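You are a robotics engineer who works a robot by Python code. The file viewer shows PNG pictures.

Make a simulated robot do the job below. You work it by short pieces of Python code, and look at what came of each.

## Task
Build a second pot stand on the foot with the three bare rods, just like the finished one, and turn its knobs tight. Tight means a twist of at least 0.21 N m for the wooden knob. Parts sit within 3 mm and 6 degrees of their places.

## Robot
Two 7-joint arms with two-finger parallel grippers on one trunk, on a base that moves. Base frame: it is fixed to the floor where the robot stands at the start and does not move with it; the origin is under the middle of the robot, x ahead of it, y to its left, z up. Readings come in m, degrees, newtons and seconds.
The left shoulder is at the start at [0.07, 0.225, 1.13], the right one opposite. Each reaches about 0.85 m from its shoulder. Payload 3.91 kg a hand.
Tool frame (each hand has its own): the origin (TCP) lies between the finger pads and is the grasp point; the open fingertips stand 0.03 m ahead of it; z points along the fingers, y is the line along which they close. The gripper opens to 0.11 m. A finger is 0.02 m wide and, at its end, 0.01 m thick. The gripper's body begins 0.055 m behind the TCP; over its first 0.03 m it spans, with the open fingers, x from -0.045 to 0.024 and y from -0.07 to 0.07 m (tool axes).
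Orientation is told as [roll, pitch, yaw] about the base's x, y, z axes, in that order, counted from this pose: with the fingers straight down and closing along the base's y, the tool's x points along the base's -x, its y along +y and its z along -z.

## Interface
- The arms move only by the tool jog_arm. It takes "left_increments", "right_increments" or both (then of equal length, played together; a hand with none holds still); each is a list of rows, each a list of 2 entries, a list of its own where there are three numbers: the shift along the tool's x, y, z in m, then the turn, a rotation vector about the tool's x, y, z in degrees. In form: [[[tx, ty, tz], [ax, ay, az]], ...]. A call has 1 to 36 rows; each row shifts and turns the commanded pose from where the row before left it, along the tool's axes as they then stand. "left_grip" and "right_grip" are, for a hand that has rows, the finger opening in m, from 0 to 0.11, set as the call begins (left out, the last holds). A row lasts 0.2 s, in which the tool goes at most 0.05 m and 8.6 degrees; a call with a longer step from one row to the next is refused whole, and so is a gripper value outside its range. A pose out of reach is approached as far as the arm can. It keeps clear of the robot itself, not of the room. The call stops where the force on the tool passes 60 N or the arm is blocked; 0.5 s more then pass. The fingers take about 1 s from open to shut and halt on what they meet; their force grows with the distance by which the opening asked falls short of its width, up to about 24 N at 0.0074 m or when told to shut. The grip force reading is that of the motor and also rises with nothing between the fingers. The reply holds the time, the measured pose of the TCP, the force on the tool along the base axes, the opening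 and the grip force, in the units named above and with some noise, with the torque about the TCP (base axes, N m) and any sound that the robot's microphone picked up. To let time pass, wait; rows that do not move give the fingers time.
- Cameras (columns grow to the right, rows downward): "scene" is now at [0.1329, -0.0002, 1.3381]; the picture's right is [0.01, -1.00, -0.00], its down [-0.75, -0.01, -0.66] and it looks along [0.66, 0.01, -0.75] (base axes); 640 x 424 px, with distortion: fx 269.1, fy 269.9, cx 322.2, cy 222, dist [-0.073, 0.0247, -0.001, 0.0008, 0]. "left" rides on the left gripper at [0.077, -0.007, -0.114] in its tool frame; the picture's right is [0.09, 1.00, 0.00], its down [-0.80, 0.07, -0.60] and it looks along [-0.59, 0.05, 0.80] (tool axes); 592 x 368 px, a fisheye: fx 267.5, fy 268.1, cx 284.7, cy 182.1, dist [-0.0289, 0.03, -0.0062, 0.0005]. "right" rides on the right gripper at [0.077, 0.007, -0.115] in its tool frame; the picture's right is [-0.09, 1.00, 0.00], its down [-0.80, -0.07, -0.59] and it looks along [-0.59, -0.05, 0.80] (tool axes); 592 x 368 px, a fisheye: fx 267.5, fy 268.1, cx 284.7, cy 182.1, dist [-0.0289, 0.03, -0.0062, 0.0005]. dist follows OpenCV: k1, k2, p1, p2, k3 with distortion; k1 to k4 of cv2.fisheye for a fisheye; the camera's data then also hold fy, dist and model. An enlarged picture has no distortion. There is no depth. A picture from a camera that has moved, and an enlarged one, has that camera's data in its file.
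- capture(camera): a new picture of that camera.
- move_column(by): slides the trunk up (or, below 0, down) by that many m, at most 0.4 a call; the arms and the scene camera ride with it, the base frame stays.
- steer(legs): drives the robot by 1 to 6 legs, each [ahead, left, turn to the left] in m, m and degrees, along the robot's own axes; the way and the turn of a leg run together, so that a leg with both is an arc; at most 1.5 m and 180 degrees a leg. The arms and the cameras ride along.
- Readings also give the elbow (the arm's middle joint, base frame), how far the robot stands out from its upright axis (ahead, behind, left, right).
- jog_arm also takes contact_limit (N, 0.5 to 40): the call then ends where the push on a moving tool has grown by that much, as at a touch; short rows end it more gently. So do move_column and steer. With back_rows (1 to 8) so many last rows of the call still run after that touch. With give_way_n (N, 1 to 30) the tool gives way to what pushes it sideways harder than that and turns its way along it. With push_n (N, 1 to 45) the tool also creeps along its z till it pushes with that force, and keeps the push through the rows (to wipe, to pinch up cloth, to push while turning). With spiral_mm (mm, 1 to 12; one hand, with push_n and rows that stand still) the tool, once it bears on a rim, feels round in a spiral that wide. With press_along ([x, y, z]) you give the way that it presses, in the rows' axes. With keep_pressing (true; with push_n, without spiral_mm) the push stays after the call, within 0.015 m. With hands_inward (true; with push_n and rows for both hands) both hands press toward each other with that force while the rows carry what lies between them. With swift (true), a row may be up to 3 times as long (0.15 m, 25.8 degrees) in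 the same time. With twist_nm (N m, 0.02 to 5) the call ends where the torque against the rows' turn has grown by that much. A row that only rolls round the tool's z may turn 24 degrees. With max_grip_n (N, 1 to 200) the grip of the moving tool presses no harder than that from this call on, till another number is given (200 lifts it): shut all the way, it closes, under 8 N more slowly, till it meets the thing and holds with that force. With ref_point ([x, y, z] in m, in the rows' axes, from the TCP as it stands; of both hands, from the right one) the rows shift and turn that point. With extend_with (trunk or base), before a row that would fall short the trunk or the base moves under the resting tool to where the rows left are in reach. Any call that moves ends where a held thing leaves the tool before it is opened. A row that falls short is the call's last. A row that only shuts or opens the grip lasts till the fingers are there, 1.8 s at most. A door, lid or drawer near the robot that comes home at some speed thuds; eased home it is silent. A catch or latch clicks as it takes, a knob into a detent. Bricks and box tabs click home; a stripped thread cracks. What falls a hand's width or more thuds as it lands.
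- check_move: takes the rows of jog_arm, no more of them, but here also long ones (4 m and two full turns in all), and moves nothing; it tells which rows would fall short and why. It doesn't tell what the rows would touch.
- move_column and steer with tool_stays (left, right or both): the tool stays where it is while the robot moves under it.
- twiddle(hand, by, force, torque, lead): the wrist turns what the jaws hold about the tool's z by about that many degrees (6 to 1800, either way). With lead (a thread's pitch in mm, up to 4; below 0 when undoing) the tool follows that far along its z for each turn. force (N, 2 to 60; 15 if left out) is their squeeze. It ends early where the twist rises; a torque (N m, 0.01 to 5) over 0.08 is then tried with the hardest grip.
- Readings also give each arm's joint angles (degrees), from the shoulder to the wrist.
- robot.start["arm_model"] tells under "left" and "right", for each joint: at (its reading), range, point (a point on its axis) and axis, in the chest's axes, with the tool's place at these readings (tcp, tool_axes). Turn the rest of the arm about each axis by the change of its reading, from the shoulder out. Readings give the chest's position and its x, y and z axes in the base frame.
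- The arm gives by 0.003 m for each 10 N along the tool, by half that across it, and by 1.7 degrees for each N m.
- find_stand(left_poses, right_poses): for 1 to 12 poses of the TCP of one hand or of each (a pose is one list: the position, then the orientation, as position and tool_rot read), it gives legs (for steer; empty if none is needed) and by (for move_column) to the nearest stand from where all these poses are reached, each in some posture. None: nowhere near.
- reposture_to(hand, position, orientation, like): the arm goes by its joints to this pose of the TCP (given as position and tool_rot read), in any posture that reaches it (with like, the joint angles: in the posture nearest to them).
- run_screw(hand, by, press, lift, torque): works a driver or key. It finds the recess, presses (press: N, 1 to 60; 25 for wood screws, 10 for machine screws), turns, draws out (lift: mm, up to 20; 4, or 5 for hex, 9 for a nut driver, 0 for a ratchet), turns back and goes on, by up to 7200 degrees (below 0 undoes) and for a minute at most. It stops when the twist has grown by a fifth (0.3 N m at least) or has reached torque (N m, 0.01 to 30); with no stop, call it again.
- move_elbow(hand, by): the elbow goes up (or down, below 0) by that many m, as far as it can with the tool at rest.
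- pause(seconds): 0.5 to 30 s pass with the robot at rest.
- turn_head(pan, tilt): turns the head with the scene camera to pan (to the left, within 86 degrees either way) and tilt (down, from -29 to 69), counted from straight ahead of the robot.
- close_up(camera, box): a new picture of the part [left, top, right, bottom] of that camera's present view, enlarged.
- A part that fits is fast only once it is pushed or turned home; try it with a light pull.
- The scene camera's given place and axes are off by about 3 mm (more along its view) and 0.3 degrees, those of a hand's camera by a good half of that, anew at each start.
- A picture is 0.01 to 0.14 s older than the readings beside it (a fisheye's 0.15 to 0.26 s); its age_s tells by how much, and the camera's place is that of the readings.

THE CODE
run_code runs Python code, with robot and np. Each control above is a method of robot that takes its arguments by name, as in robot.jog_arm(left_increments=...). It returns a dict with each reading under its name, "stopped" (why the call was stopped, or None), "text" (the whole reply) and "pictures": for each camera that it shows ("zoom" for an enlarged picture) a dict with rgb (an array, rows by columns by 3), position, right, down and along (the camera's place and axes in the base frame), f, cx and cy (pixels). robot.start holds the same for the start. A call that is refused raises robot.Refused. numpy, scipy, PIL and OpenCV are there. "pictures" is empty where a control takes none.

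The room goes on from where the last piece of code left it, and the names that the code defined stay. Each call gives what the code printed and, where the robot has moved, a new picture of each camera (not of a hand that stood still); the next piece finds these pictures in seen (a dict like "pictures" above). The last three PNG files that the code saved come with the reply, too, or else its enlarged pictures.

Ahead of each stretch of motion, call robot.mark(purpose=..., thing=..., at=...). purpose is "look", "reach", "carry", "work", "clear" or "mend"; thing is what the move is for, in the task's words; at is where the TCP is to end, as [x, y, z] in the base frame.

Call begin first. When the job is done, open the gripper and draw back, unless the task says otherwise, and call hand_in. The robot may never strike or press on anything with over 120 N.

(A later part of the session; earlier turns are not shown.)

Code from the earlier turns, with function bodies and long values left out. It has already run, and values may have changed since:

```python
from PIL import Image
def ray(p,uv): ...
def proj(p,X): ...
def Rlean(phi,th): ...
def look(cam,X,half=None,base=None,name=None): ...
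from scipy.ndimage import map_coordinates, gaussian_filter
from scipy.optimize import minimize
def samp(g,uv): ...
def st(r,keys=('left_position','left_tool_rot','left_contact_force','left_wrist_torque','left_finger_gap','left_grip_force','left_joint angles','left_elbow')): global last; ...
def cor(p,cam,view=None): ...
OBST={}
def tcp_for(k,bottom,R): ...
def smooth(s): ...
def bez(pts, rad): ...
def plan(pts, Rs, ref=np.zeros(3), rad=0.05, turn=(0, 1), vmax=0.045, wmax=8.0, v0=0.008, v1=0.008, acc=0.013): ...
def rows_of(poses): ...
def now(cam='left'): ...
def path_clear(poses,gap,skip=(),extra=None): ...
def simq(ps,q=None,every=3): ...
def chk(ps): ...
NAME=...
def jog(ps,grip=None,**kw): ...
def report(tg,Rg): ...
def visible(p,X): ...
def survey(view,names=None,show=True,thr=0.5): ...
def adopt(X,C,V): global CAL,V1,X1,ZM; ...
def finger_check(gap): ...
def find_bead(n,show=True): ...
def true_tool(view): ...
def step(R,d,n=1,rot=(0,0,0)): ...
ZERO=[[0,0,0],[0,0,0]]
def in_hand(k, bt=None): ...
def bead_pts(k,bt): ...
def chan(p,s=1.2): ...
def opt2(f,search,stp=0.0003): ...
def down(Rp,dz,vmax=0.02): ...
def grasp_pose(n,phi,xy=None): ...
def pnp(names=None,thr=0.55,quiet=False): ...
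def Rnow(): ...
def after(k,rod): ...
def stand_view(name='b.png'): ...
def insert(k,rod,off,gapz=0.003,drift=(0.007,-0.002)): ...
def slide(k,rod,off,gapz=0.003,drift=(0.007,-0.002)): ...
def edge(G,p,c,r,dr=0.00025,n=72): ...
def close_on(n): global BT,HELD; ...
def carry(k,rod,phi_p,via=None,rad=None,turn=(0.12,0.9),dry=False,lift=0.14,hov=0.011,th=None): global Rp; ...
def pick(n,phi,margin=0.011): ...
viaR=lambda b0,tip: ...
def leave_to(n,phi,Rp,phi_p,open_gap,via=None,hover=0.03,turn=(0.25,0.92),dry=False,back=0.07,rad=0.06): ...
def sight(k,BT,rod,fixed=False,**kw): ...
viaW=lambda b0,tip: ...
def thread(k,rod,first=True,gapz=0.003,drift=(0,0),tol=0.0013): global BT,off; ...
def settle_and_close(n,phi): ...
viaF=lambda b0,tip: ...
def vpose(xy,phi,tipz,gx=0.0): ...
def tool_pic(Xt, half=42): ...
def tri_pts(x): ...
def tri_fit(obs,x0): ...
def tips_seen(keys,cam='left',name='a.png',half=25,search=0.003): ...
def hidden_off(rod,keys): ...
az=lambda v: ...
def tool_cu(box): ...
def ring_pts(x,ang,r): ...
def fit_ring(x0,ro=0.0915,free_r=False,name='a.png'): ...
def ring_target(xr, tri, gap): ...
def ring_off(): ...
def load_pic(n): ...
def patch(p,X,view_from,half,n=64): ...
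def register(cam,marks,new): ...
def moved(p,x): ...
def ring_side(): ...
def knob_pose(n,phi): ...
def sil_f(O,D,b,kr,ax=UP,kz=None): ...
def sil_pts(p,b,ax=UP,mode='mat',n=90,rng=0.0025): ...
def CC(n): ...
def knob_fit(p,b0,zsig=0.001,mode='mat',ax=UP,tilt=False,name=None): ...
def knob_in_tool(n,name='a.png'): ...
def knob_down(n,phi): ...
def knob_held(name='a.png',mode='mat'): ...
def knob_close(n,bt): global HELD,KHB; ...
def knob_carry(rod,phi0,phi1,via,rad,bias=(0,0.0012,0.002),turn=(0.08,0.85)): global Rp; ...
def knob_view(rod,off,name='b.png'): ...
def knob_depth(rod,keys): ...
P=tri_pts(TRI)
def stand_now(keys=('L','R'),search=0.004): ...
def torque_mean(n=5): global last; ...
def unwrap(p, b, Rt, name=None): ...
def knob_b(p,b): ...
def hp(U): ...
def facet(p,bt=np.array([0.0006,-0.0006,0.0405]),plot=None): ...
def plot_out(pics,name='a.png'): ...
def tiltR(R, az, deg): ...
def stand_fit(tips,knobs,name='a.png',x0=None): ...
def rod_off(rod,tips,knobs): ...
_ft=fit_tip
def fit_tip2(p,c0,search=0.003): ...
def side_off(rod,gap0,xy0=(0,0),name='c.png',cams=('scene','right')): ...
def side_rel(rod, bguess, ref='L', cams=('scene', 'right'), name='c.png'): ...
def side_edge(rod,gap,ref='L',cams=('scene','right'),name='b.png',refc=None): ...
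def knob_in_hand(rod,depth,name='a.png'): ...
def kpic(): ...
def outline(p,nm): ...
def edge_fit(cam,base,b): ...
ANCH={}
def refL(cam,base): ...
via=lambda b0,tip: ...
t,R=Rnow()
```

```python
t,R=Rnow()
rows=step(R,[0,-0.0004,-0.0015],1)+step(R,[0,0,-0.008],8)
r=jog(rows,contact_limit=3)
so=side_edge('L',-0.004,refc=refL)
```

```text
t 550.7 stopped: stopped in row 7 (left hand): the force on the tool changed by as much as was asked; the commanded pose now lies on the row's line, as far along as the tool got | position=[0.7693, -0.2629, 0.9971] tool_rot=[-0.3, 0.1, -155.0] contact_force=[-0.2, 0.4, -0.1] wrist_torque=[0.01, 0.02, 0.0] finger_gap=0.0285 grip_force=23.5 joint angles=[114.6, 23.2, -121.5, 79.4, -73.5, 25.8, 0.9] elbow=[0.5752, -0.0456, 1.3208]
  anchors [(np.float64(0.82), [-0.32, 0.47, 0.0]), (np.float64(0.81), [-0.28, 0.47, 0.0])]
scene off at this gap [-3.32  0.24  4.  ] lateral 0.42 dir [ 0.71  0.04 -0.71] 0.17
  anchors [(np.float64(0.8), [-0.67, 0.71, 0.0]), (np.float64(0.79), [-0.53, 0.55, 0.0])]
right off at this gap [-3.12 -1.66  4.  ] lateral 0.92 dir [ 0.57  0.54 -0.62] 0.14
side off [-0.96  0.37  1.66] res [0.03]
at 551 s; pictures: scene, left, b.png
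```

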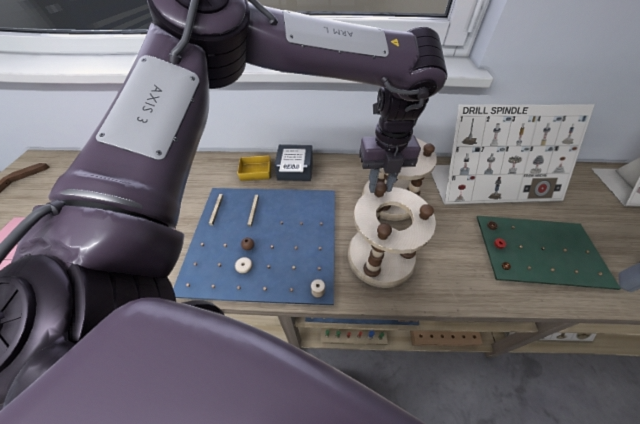

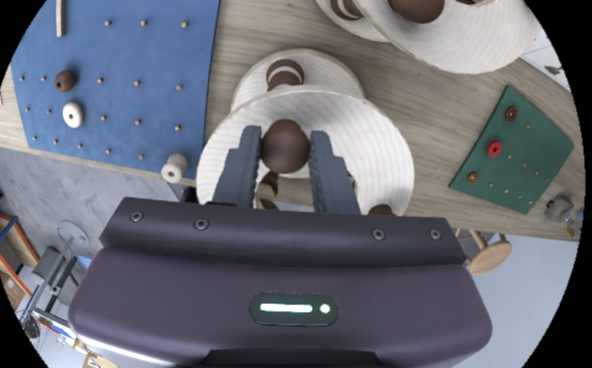

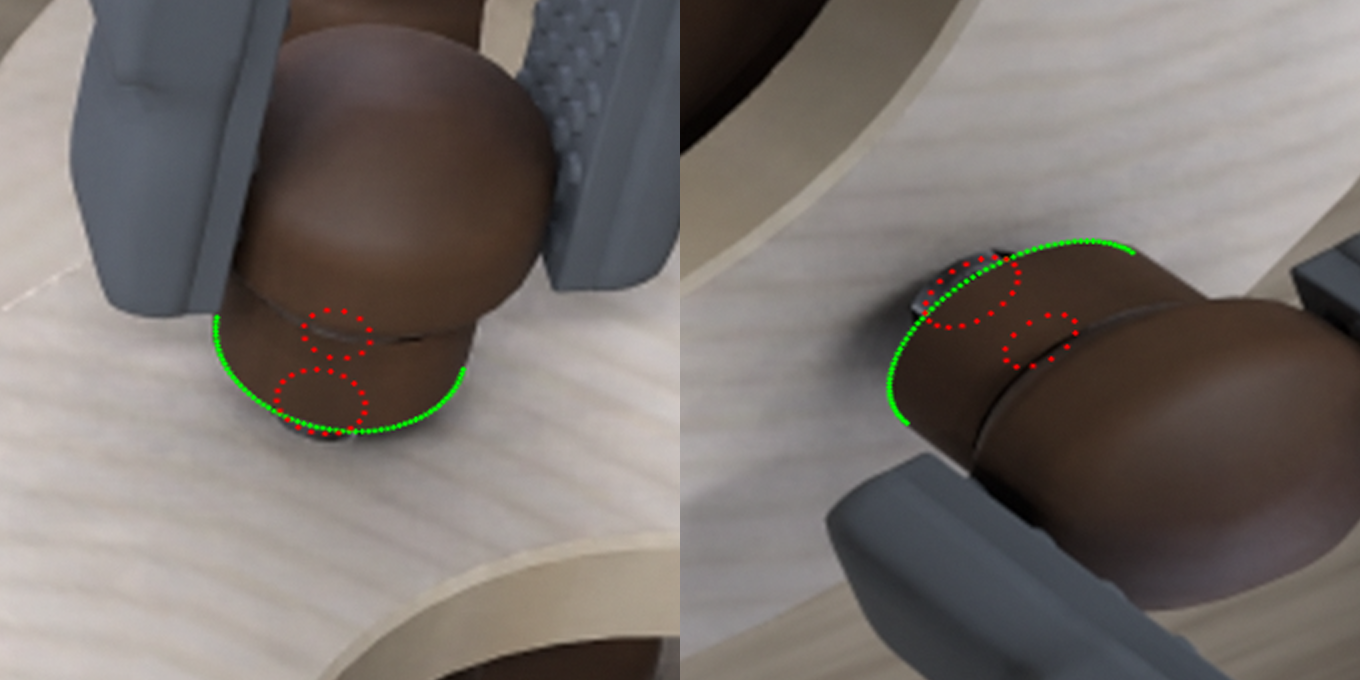

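```python
t,R=Rnow()
rows=step(R,[-0.0006,0.0002,0],1)+step(R,[0,0,-0.004],5)
r=jog(rows,contact_limit=3)
so=side_edge('L',-0.004,refc=refL)
```

```text
t 552.2 stopped: stopped in row 5 (left hand): the force on the tool changed by as much as was asked; the commanded pose now lies on the row's line, as far along as the tool got | position=[0.7684, -0.2621, 0.994] tool_rot=[-0.3, 0.1, -155.0] contact_force=[0.0, 0.7, -0.1] wrist_torque=[0.01, -0.03, -0.02] finger_gap=0.0285 grip_force=24.4 joint angles=[114.4, 23.3, -121.5, 79.6, -73.3, 25.5, 1.0] elbow=[0.5748, -0.0478, 1.3178]
  anchors [(np.float64(0.83), [-0.26, 0.64, 0.0]), (np.float64(0.81), [-0.36, 0.54, 0.0])]
scene off at this gap [-0.47  0.14  4.  ] lateral 0.17 dir [ 0.7   0.04 -0.71] 0.51
  anchors [(np.float64(0.81), [-0.36, 0.7, 0.0]), (np.float64(0.8), [-0.41, 0.43, 0.0])]
right off at this gap [-0.72 -0.38  4.  ] lateral 0.22 dir [ 0.57  0.54 -0.62] 0.37
side off [-0.08  0.16  3.46] res [0.15]
at 552 s; pictures: scene, b.png
```

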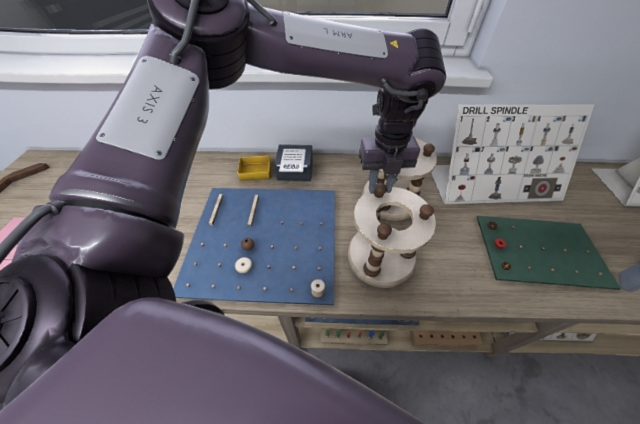

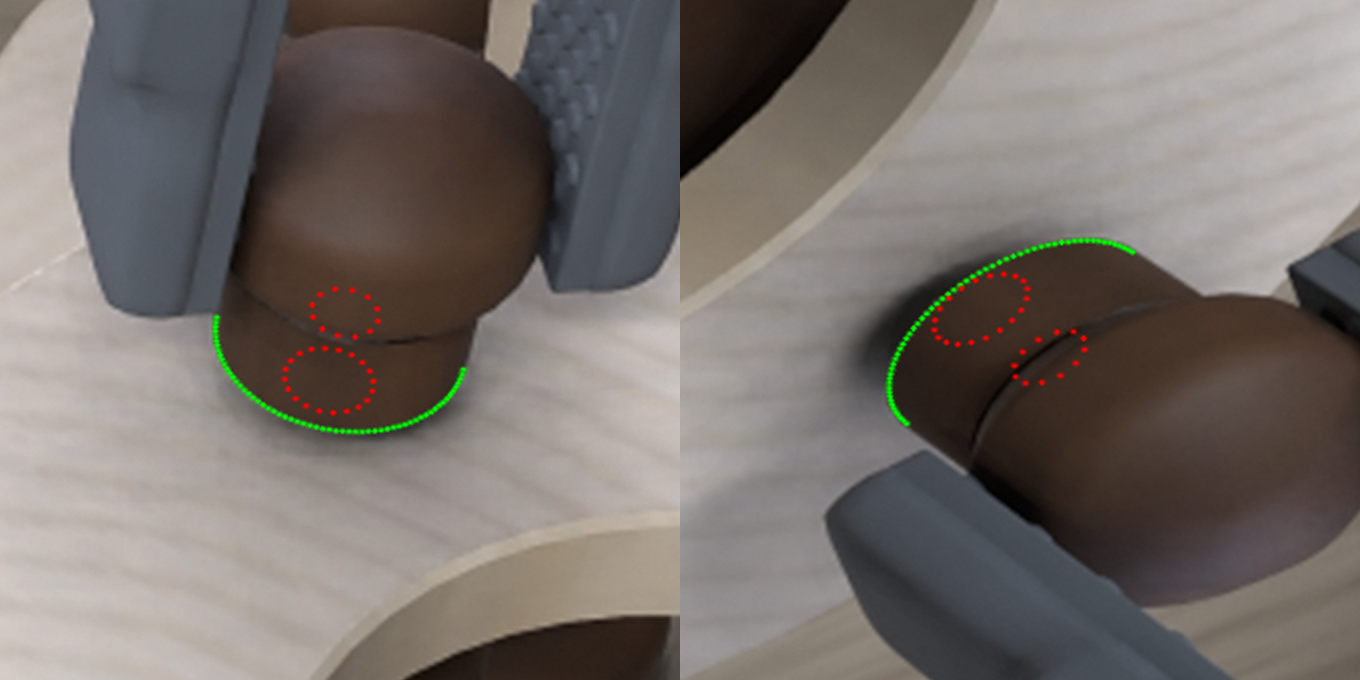

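```python
robot.mark(purpose='work',thing=NAME['k'],at=[0.7684,-0.2621,0.988])
r=st(robot.twiddle(hand='left',by=1700,force=15,torque=0.28,lead=1.25));print({k:r[k] for k in ('fingers rolled','strokes')})
so=side_edge('L',-0.0075,refc=refL);bt=knob_in_hand('L',0.0075)
```

```text
t 610.4 stopped: None | position=[0.7658, -0.263, 0.9911] tool_rot=[-0.7, 0.4, 44.3] contact_force=[-0.2, 0.7, -0.1] wrist_torque=[-0.04, 0.02, 0.0] finger_gap=0.0445 grip_force=0.0 joint angles=[114.5, 24.5, -121.1, 81.0, -72.3, 25.0, -159.1] elbow=[0.5703, -0.039, 1.3143]
{'fingers rolled': 1060.0, 'strokes': 7}
  anchors [(np.float64(0.83), [-0.19, 0.71, 0.0]), (np.float64(0.81), [-0.29, 0.65, 0.0])]
scene off at this gap [-0.27  0.1   7.5 ] lateral 0.12 dir [ 0.7   0.04 -0.71] 0.65
  anchors [(np.float64(0.8), [-0.28, 0.67, 0.0]), (np.float64(0.79), [-0.21, 0.47, 0.0])]
right off at this gap [-0.    0.29  7.5 ] lateral 0.22 dir [ 0.57  0.54 -0.62] 0.64
side off [-0.27  0.1   7.64] res [0.14]
knob bottom in tool [ 0.22 -0.58 43.33] 113 5.2 axis in tool [ 0.5 -0.7]
at 610 s; pictures: scene, left, b.png, a.png
```

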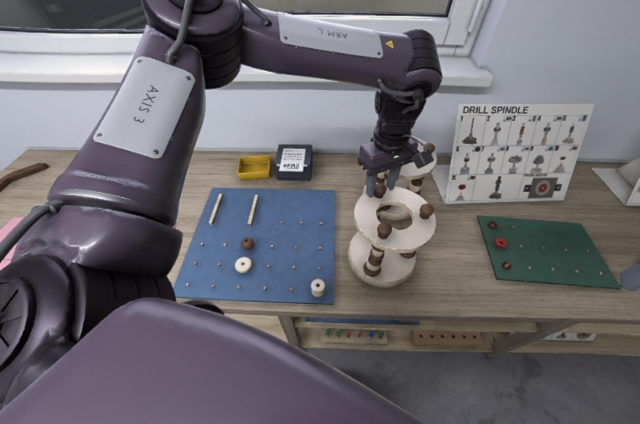

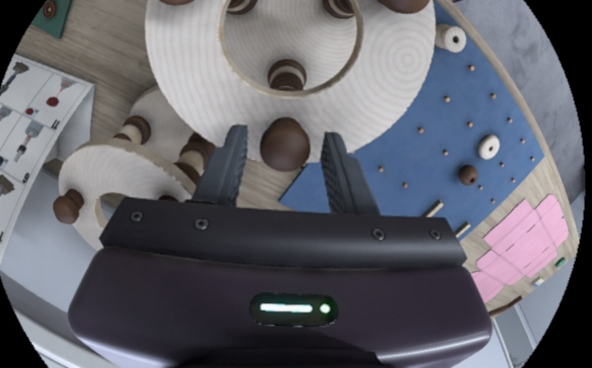

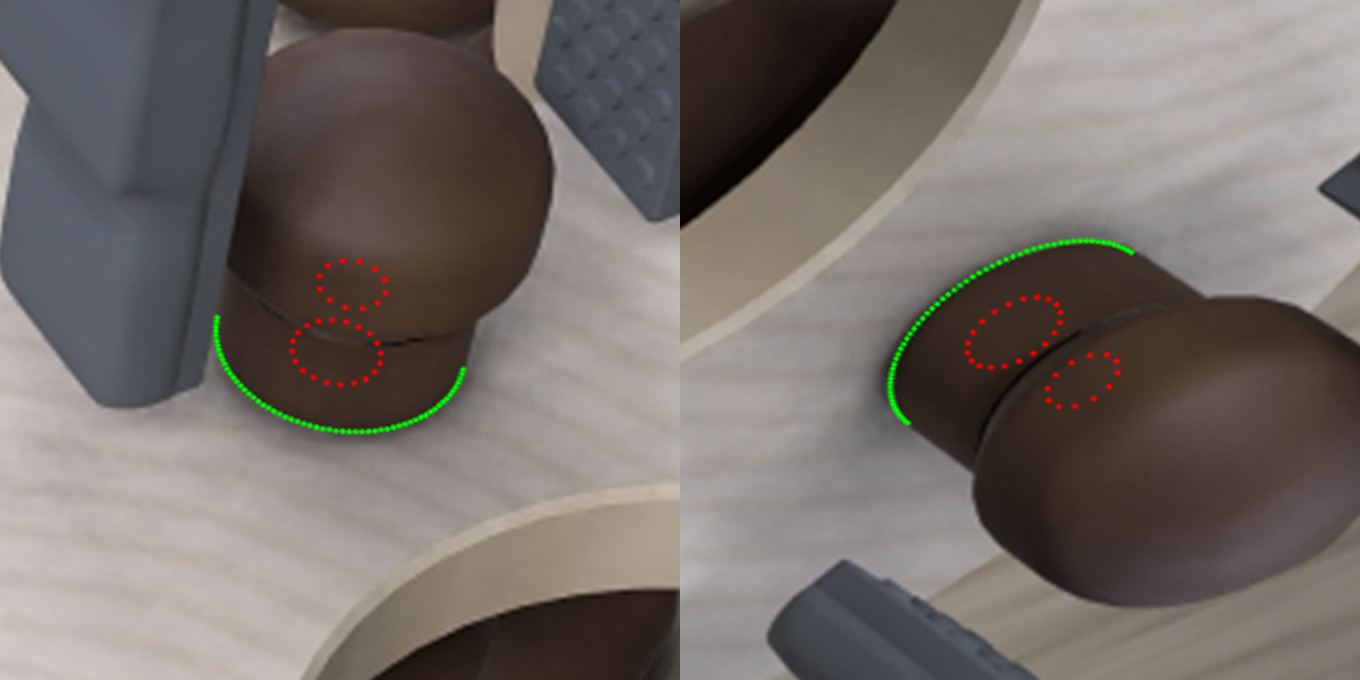

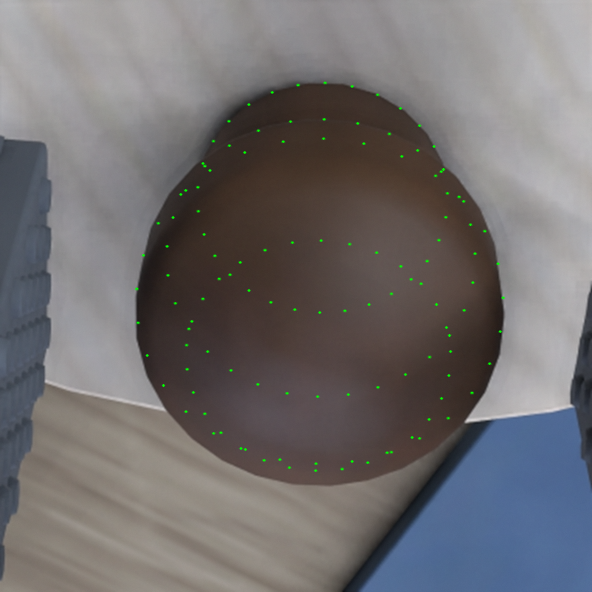

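```python
r=st(robot.twiddle(hand='left',by=500,force=15,torque=0.28,lead=1.25));print({k:r[k] for k in ('fingers rolled','strokes')})
so=side_edge('L',-0.009,refc=refL);bt=knob_in_hand('L',0.009)
```

```text
t 652.8 stopped: the twist at the wrist rose to the torque asked for | position=[0.7667, -0.2619, 0.9903] tool_rot=[0.8, -0.2, -164.8] contact_force=[-0.2, 0.2, -0.1] wrist_torque=[0.01, 0.03, 0.0] finger_gap=0.0443 grip_force=0.1 joint angles=[104.1, 27.6, -104.2, 77.0, -84.6, 14.0, -14.0] elbow=[0.5848, -0.0321, 1.272]
{'fingers rolled': 383.0, 'strokes': 5}
  anchors [(np.float64(0.83), [-0.07, 0.77, 0.0]), (np.float64(0.81), [-0.11, 0.76, 0.0])]
scene off at this gap [-0.42 -0.03  9.  ] lateral -0.01 dir [ 0.7   0.04 -0.71] 0.68
  anchors [(np.float64(0.81), [-0.25, 0.73, 0.0]), (np.float64(0.79), [-0.14, 0.61, 0.0])]
right off at this gap [-0.45 -0.31  9.  ] lateral 0.08 dir [ 0.57  0.54 -0.62] 0.63
side off [-0.13 -0.02  8.68] res [0.02]
knob bottom in tool [ 0.8  -0.98 44.16] 111 2.6 axis in tool [-0.1  0.8]
at 653 s; pictures: scene, left, b.png, a.png
```

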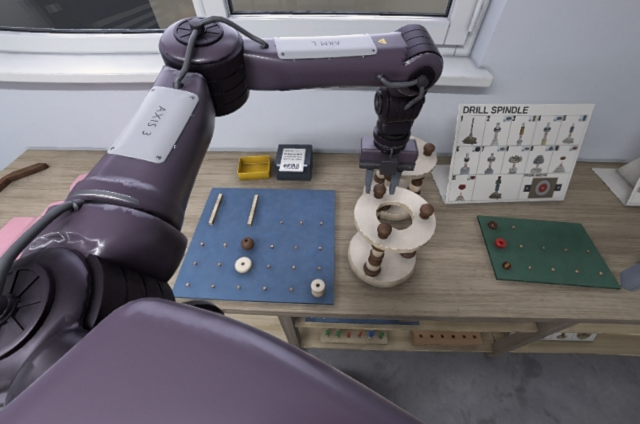

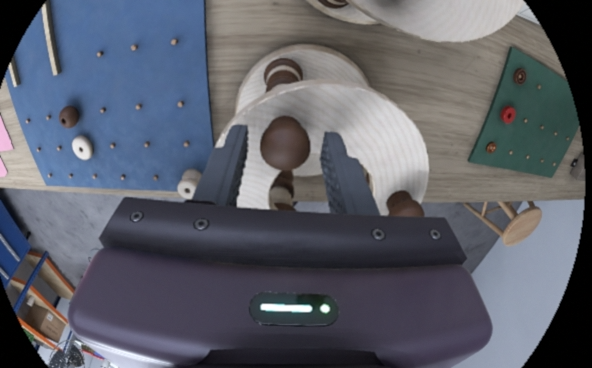

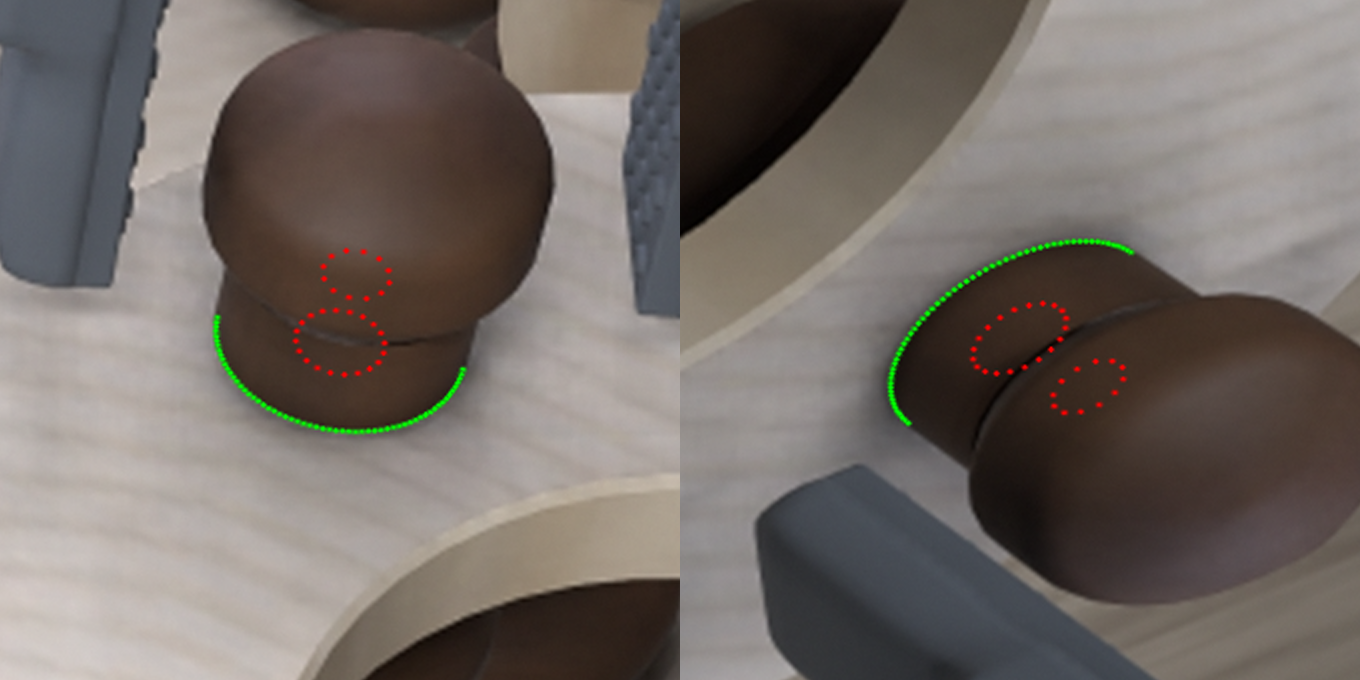

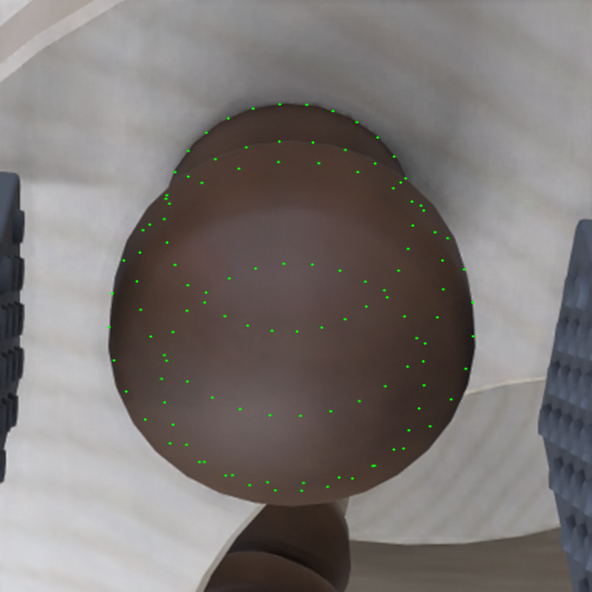

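```python
OBST['knobL']=(P['L'][0],P['L'][1],0.015,0.980)
t,R=Rnow();Rg=Rlean(190,0);tg=P['F']+[-0.0003,0.001,-0.009]-Rg@np.array([0,-0.0006,0.0420])
ps=plan([t,t+[0,0,0.04],tg+[0,0,0.042],tg],[R,Rg],rad=[(0.014,0.04),(0.04,0.014)],turn=(0.15,0.8),v0=0.005,v1=0.003,acc=0.008,vmax=0.03)
c=chk(ps);print(len(ps),path_clear(ps,0.044),c);assert c.startswith('every')
robot.mark(purpose='mend',thing=NAME['k'],at=tg.round(4).tolist())
r=jog(ps+[ps[-1]]*2);report(*ps[-1]);bt=knob_in_hand('F',0.009)
```

```text
10 6kno 6kno 15kno 26kno 27kno 17kno 7kno 7kno 7kno every row is in reach
t 655.1 stopped: None | position=[0.6584, -0.298, 0.987] tool_rot=[0.2, 0.1, -169.7] contact_force=[-0.3, 1.2, -0.1] wrist_torque=[-0.01, 0.04, -0.01] finger_gap=0.0443 grip_force=0.1 joint angles=[119.4, 25.8, -119.2, 104.9, -68.1, 21.2, 8.8] elbow=[0.5633, -0.0307, 1.3385]
cam-pose err mm [ 1.02 -0.71 -0.81] deg [-0.07 -0.26  0.1 ] | reading err [ 0.18 -0.57 -0.6 ] [-0.18 -0.13  0.3 ]
knob bottom in tool [-0.65 -1.98 40.62] 88 1.9 axis in tool [0.2 0.1]
at 655 s; pictures: scene, left, a.png
```

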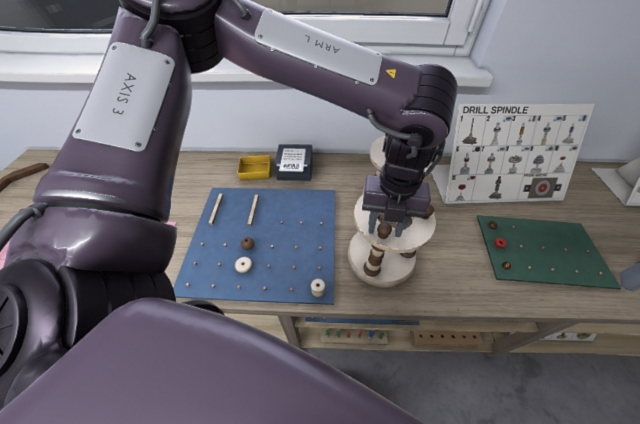

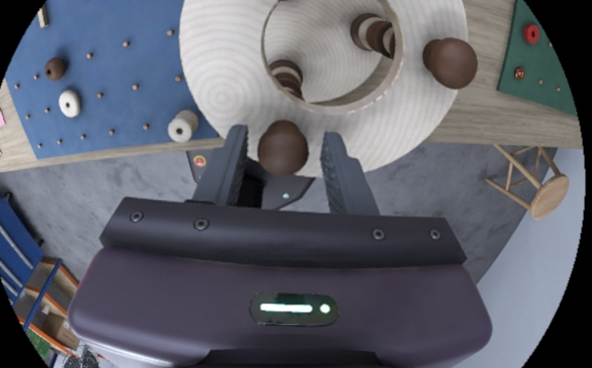

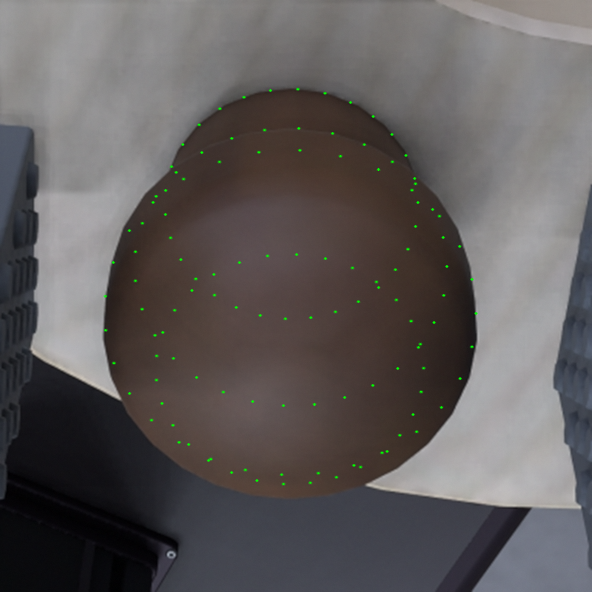

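```python
robot.mark(purpose='work',thing=NAME['k'],at=tg.round(4).tolist())
r=jog([[[-0.0002,-0.0007,0],[0,0,0]],ZERO,ZERO,ZERO],0.0,max_grip_n=200);k0=kpic();y0=r['left_tool_rot'][2]
if np.linalg.norm(r['left_contact_force'])<5:
    r=jog([[[0,0,0],[0,0,2.0]]]*6);k1=kpic();print('turned',y0-r['left_tool_rot'][2])
    plot_out([k0,k1])
    for cam in ('scene','right'): refL(cam,robot.capture(camera=cam)['pictures'][cam]) if False else print(cam,[((edge_fit(cam,robot.capture(camera=cam)['pictures'][cam],P[k]-[0,0,0.009])[0]-P[k])*1000).round(2) for k in ('R',)])
```

```text
t 656.7 stopped: None | position=[0.6588, -0.2966, 0.9867] tool_rot=[0.0, -0.1, -169.8] contact_force=[-1.4, 2.0, -0.6] wrist_torque=[0.0, 0.05, 0.01] finger_gap=0.0281 grip_force=23.9 joint angles=[119.4, 25.9, -119.3, 104.9, -68.2, 21.2, 8.7] elbow=[0.5628, -0.0316, 1.3391]
t 658.3 stopped: None | position=[0.6587, -0.2967, 0.9868] tool_rot=[0.1, 0.1, 178.6] contact_force=[0.3, -0.1, 0.1] wrist_torque=[-0.04, 0.02, 0.33] finger_gap=0.0281 grip_force=23.9 joint angles=[120.2, 25.6, -120.3, 105.1, -67.1, 21.7, -2.4] elbow=[0.5621, -0.0342, 1.3432]
turned -348.4
scene [array([-0.22,  0.76, -9.  ])]
right [array([-0.38,  1.09, -9.  ])]
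at 658 s; pictures: scene, left, a.png
```

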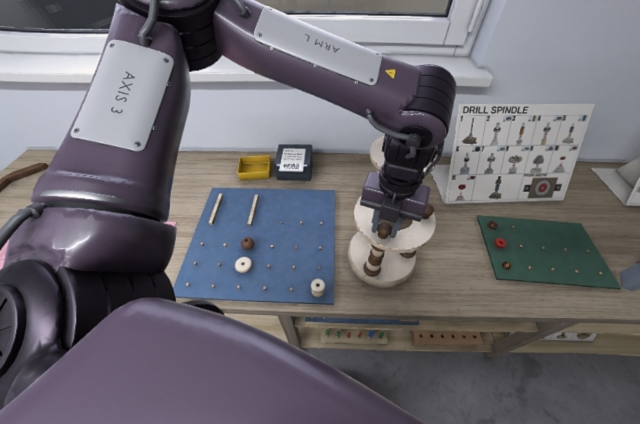

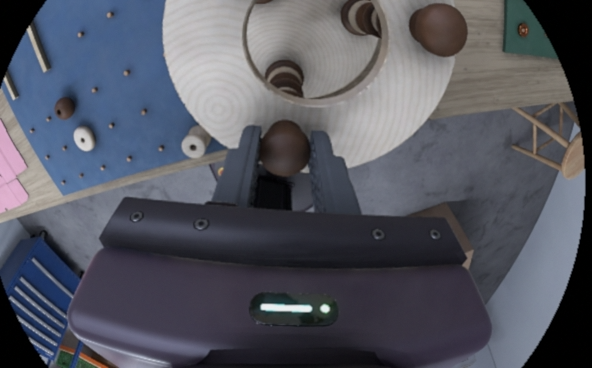

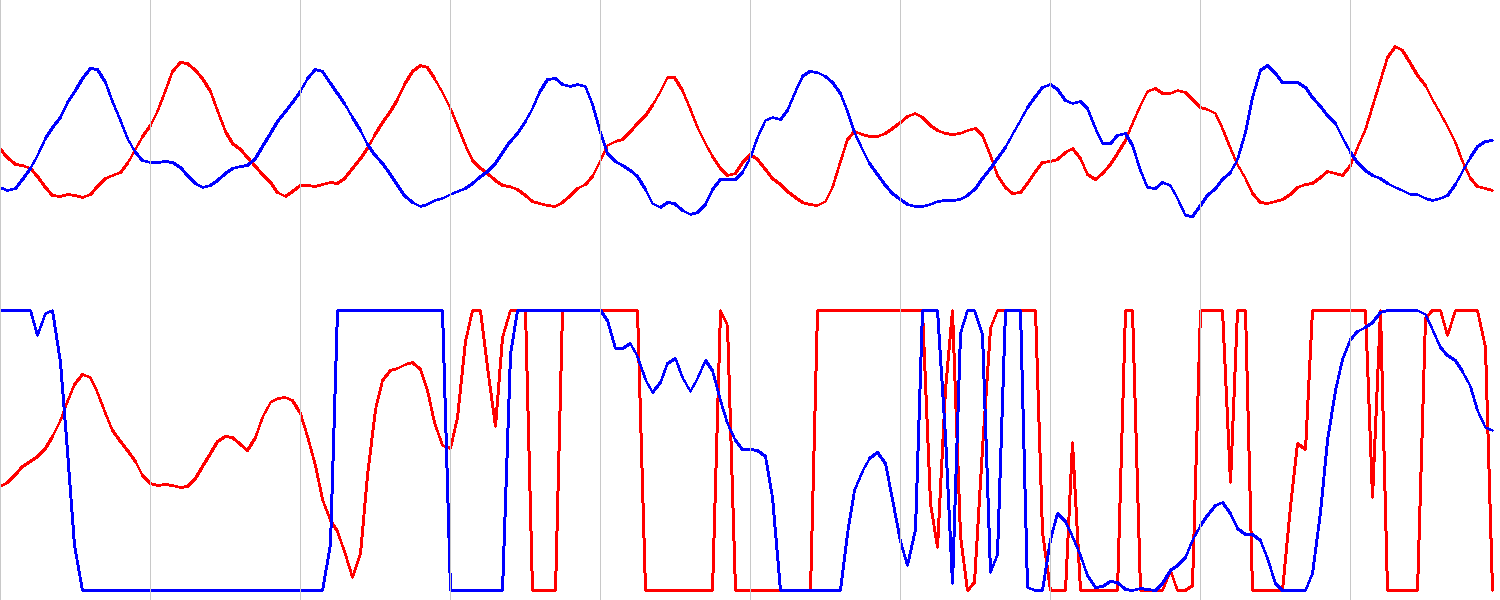

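```python
t,R=Rnow();end=np.array([0.64,-0.08,1.02])
ps=plan([t,t+[0,0,0.05],end],[R,tiltR(Rlean(172,0),0,10)],rad=[(0.018,0.05)],turn=(0.25,1),v0=0.005,v1=0.006,acc=0.011,vmax=0.04)
c=chk(ps);print(len(ps),path_clear(ps,0.05),c);assert c.startswith('every')
robot.mark(purpose='clear',thing='second pot stand',at=end.tolist())
r=jog([ZERO],0.055);HELD=None
assert r['left_finger_gap']>0.045
r=jog(ps+[ps[-1]],0.07)
p=look('scene',[0.80,-0.30,0.88],75);Image.fromarray(p['rgb']).resize((1500,int(1500*p['rgb'].shape[0]/p['rgb'].shape[1]))).save('a.png')
p=look('right',[0.76,-0.30,0.88],70);Image.fromarray(p['rgb']).resize((1000,1000)).save('b.png')
p=look('left',[0.76,-0.30,0.88],110);Image.fromarray(p['rgb']).resize((1000,int(1000*p['rgb'].shape[0]/p['rgb'].shape[1]))).save('c.png')
```

```text
11 9kno 9kno 14kno 23kno 30kno 56new 69new 90new 109new 121new every row is in reach
t 659.2 stopped: None | position=[0.6591, -0.2968, 0.9868] tool_rot=[0.0, 0.2, 178.2] contact_force=[-0.1, 0.5, -0.2] wrist_torque=[0.02, 0.0, -0.03] finger_gap=0.0554 grip_force=0.0 joint angles=[120.3, 25.5, -120.4, 105.0, -67.1, 21.8, -3.0] elbow=[0.5621, -0.0342, 1.3432]
t 662.4 stopped: None | position=[0.6422, -0.0824, 1.0192] tool_rot=[-1.2, 9.6, 171.6] contact_force=[0.2, 0.0, -0.3] wrist_torque=[-0.02, -0.02, 0.0] finger_gap=0.0701 grip_force=0.1 joint angles=[141.9, 69.7, -133.4, 127.3, -80.9, 7.7, -33.4] elbow=[0.4365, 0.161, 1.2968]
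at 662 s; pictures: scene, left, a.png, b.png, c.png
```

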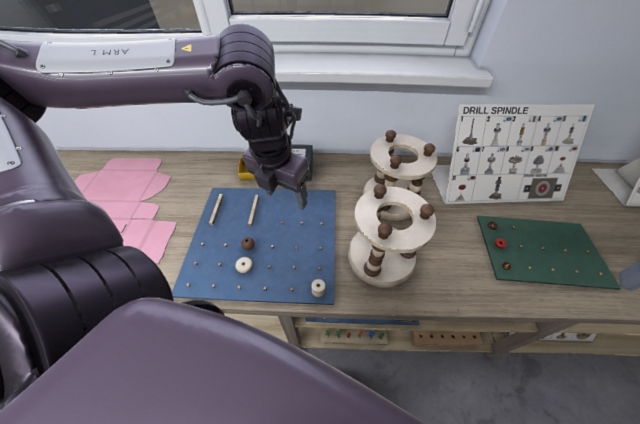

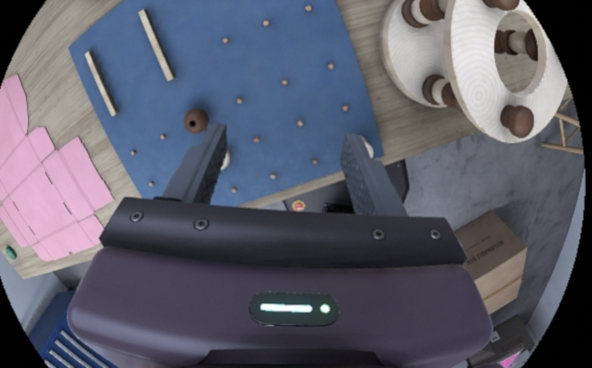

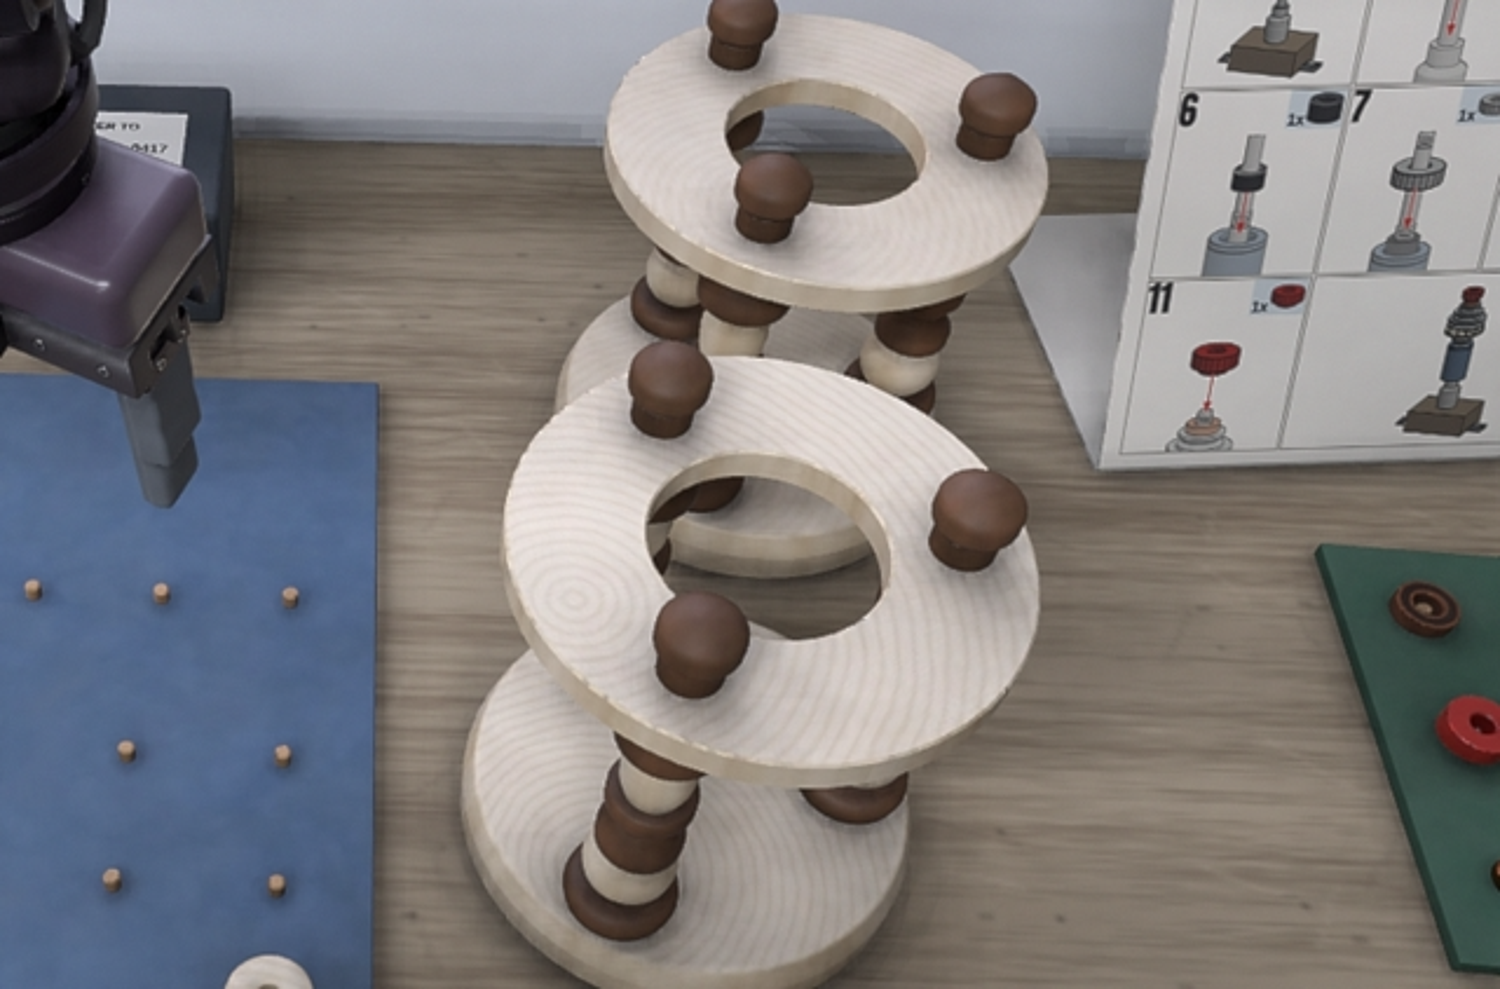

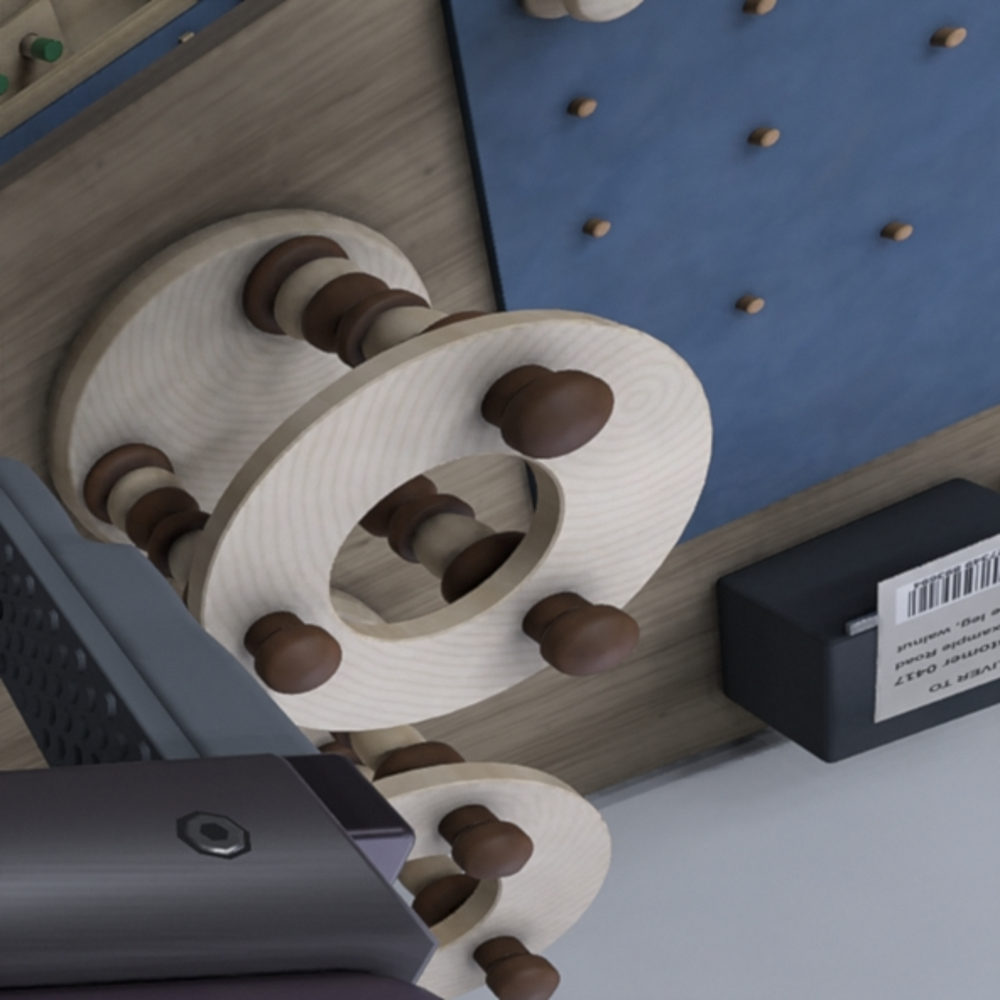

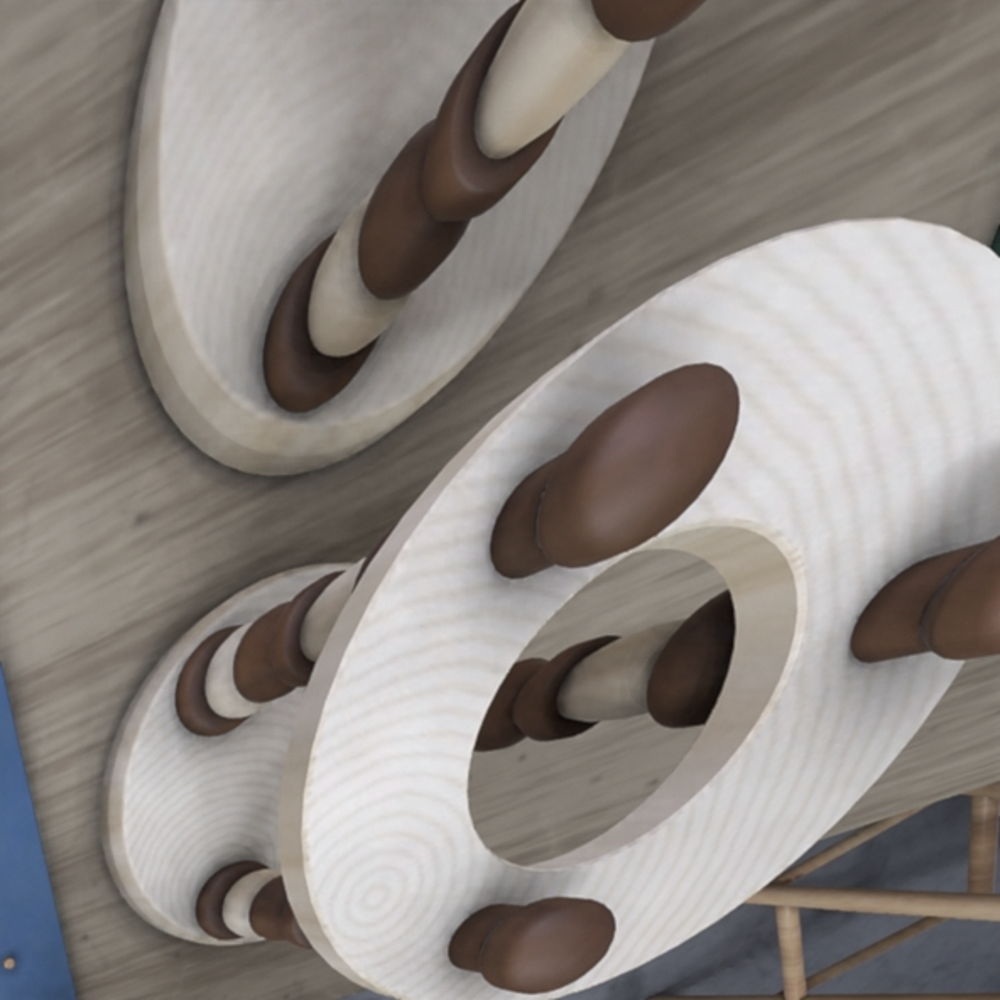

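```python
B={cam:robot.capture(camera=cam)['pictures'][cam] for cam in ('scene','right')}
def stereo(b):
    b=np.array(b,float)
    for it in range(2):
        A=[];y=[];S=[]
        for cam in B:
            q,s=edge_fit(cam,B[cam],b);o=np.array(cor(B[cam],cam)['position']);d=(q-o)/np.linalg.norm(q-o);Pm=np.eye(3)-np.outer(d,d);A.append(Pm);y.append(Pm@q);S.append(round(float(s),2))
        b,res,_,_=np.linalg.lstsq(np.vstack(A),np.concatenate(y),rcond=None)
    return b.round(4),S,(np.sqrt(res)*1000).round(2)
for k in 'FLR': print('new',k,stereo(P[k]-[0,0,0.009]))
p=cor(look('scene',[0.80,-0.30,0.88],75,B['scene']),'scene');s=p['rgb'].shape[1]/1500
for nm,uv in (('F',(766,222)),('L',(735,52))):
    o,d=ray(p,np.array(uv)*s);b=o+d*(0.9456-o[2])/d[2];print('model',nm,stereo(b))
Image.fromarray(B['scene']['rgb']).resize((1280,848)).save('a.png')
```

```text
new F (array([ 0.6585, -0.2966,  0.9446]), [0.83, 0.83], array([0.69]))
new L (array([ 0.7675, -0.2624,  0.9453]), [0.82, 0.82], array([0.72]))
new R (array([ 0.7425, -0.3741,  0.945 ]), [0.82, 0.8], array([0.65]))
model F (array([ 0.885 , -0.2778,  0.9466]), [0.78, 0.77], array([0.58]))
model L (array([ 0.9934, -0.2444,  0.9473]), [0.72, 0.7], array([0.47]))
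at 662 s; pictures: a.png
```

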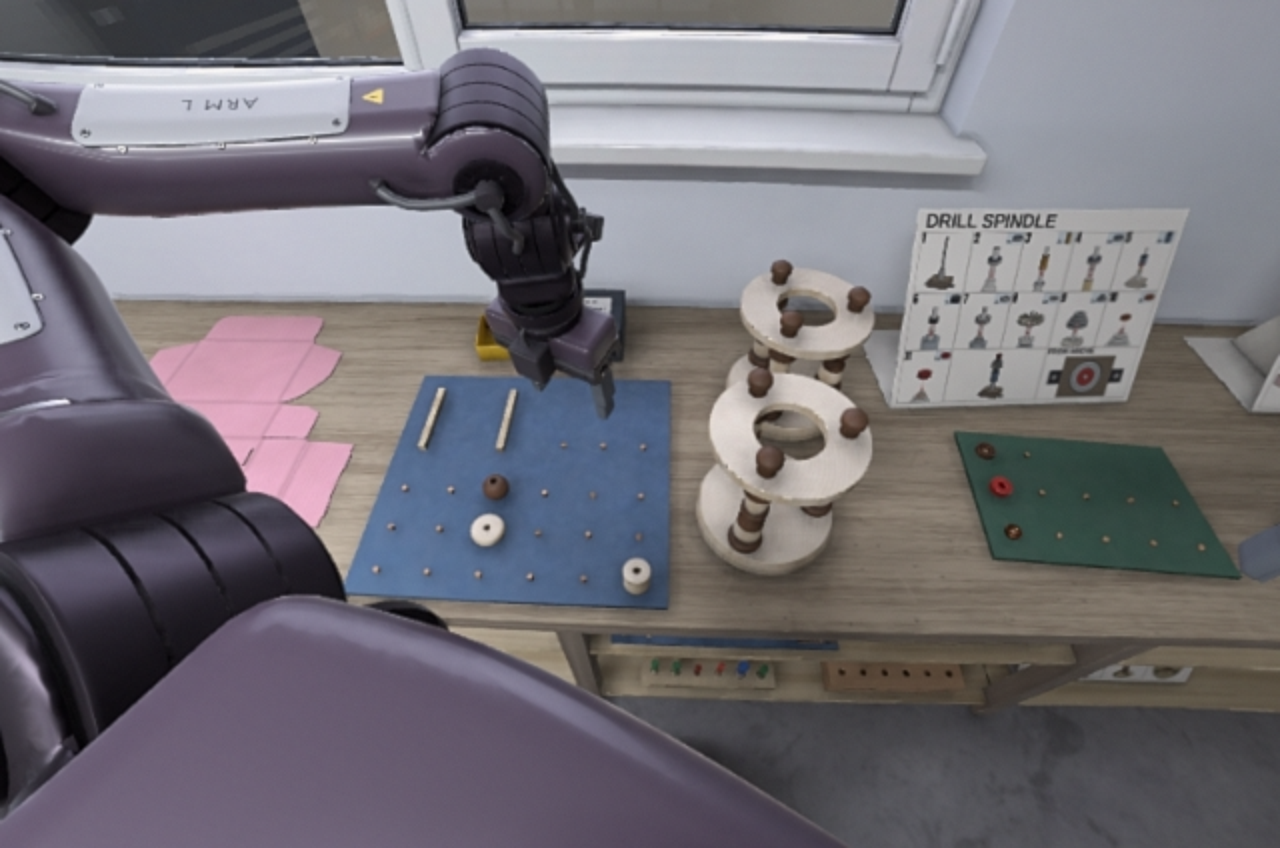

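Request:
hand_in()

```text
Handed in.
```

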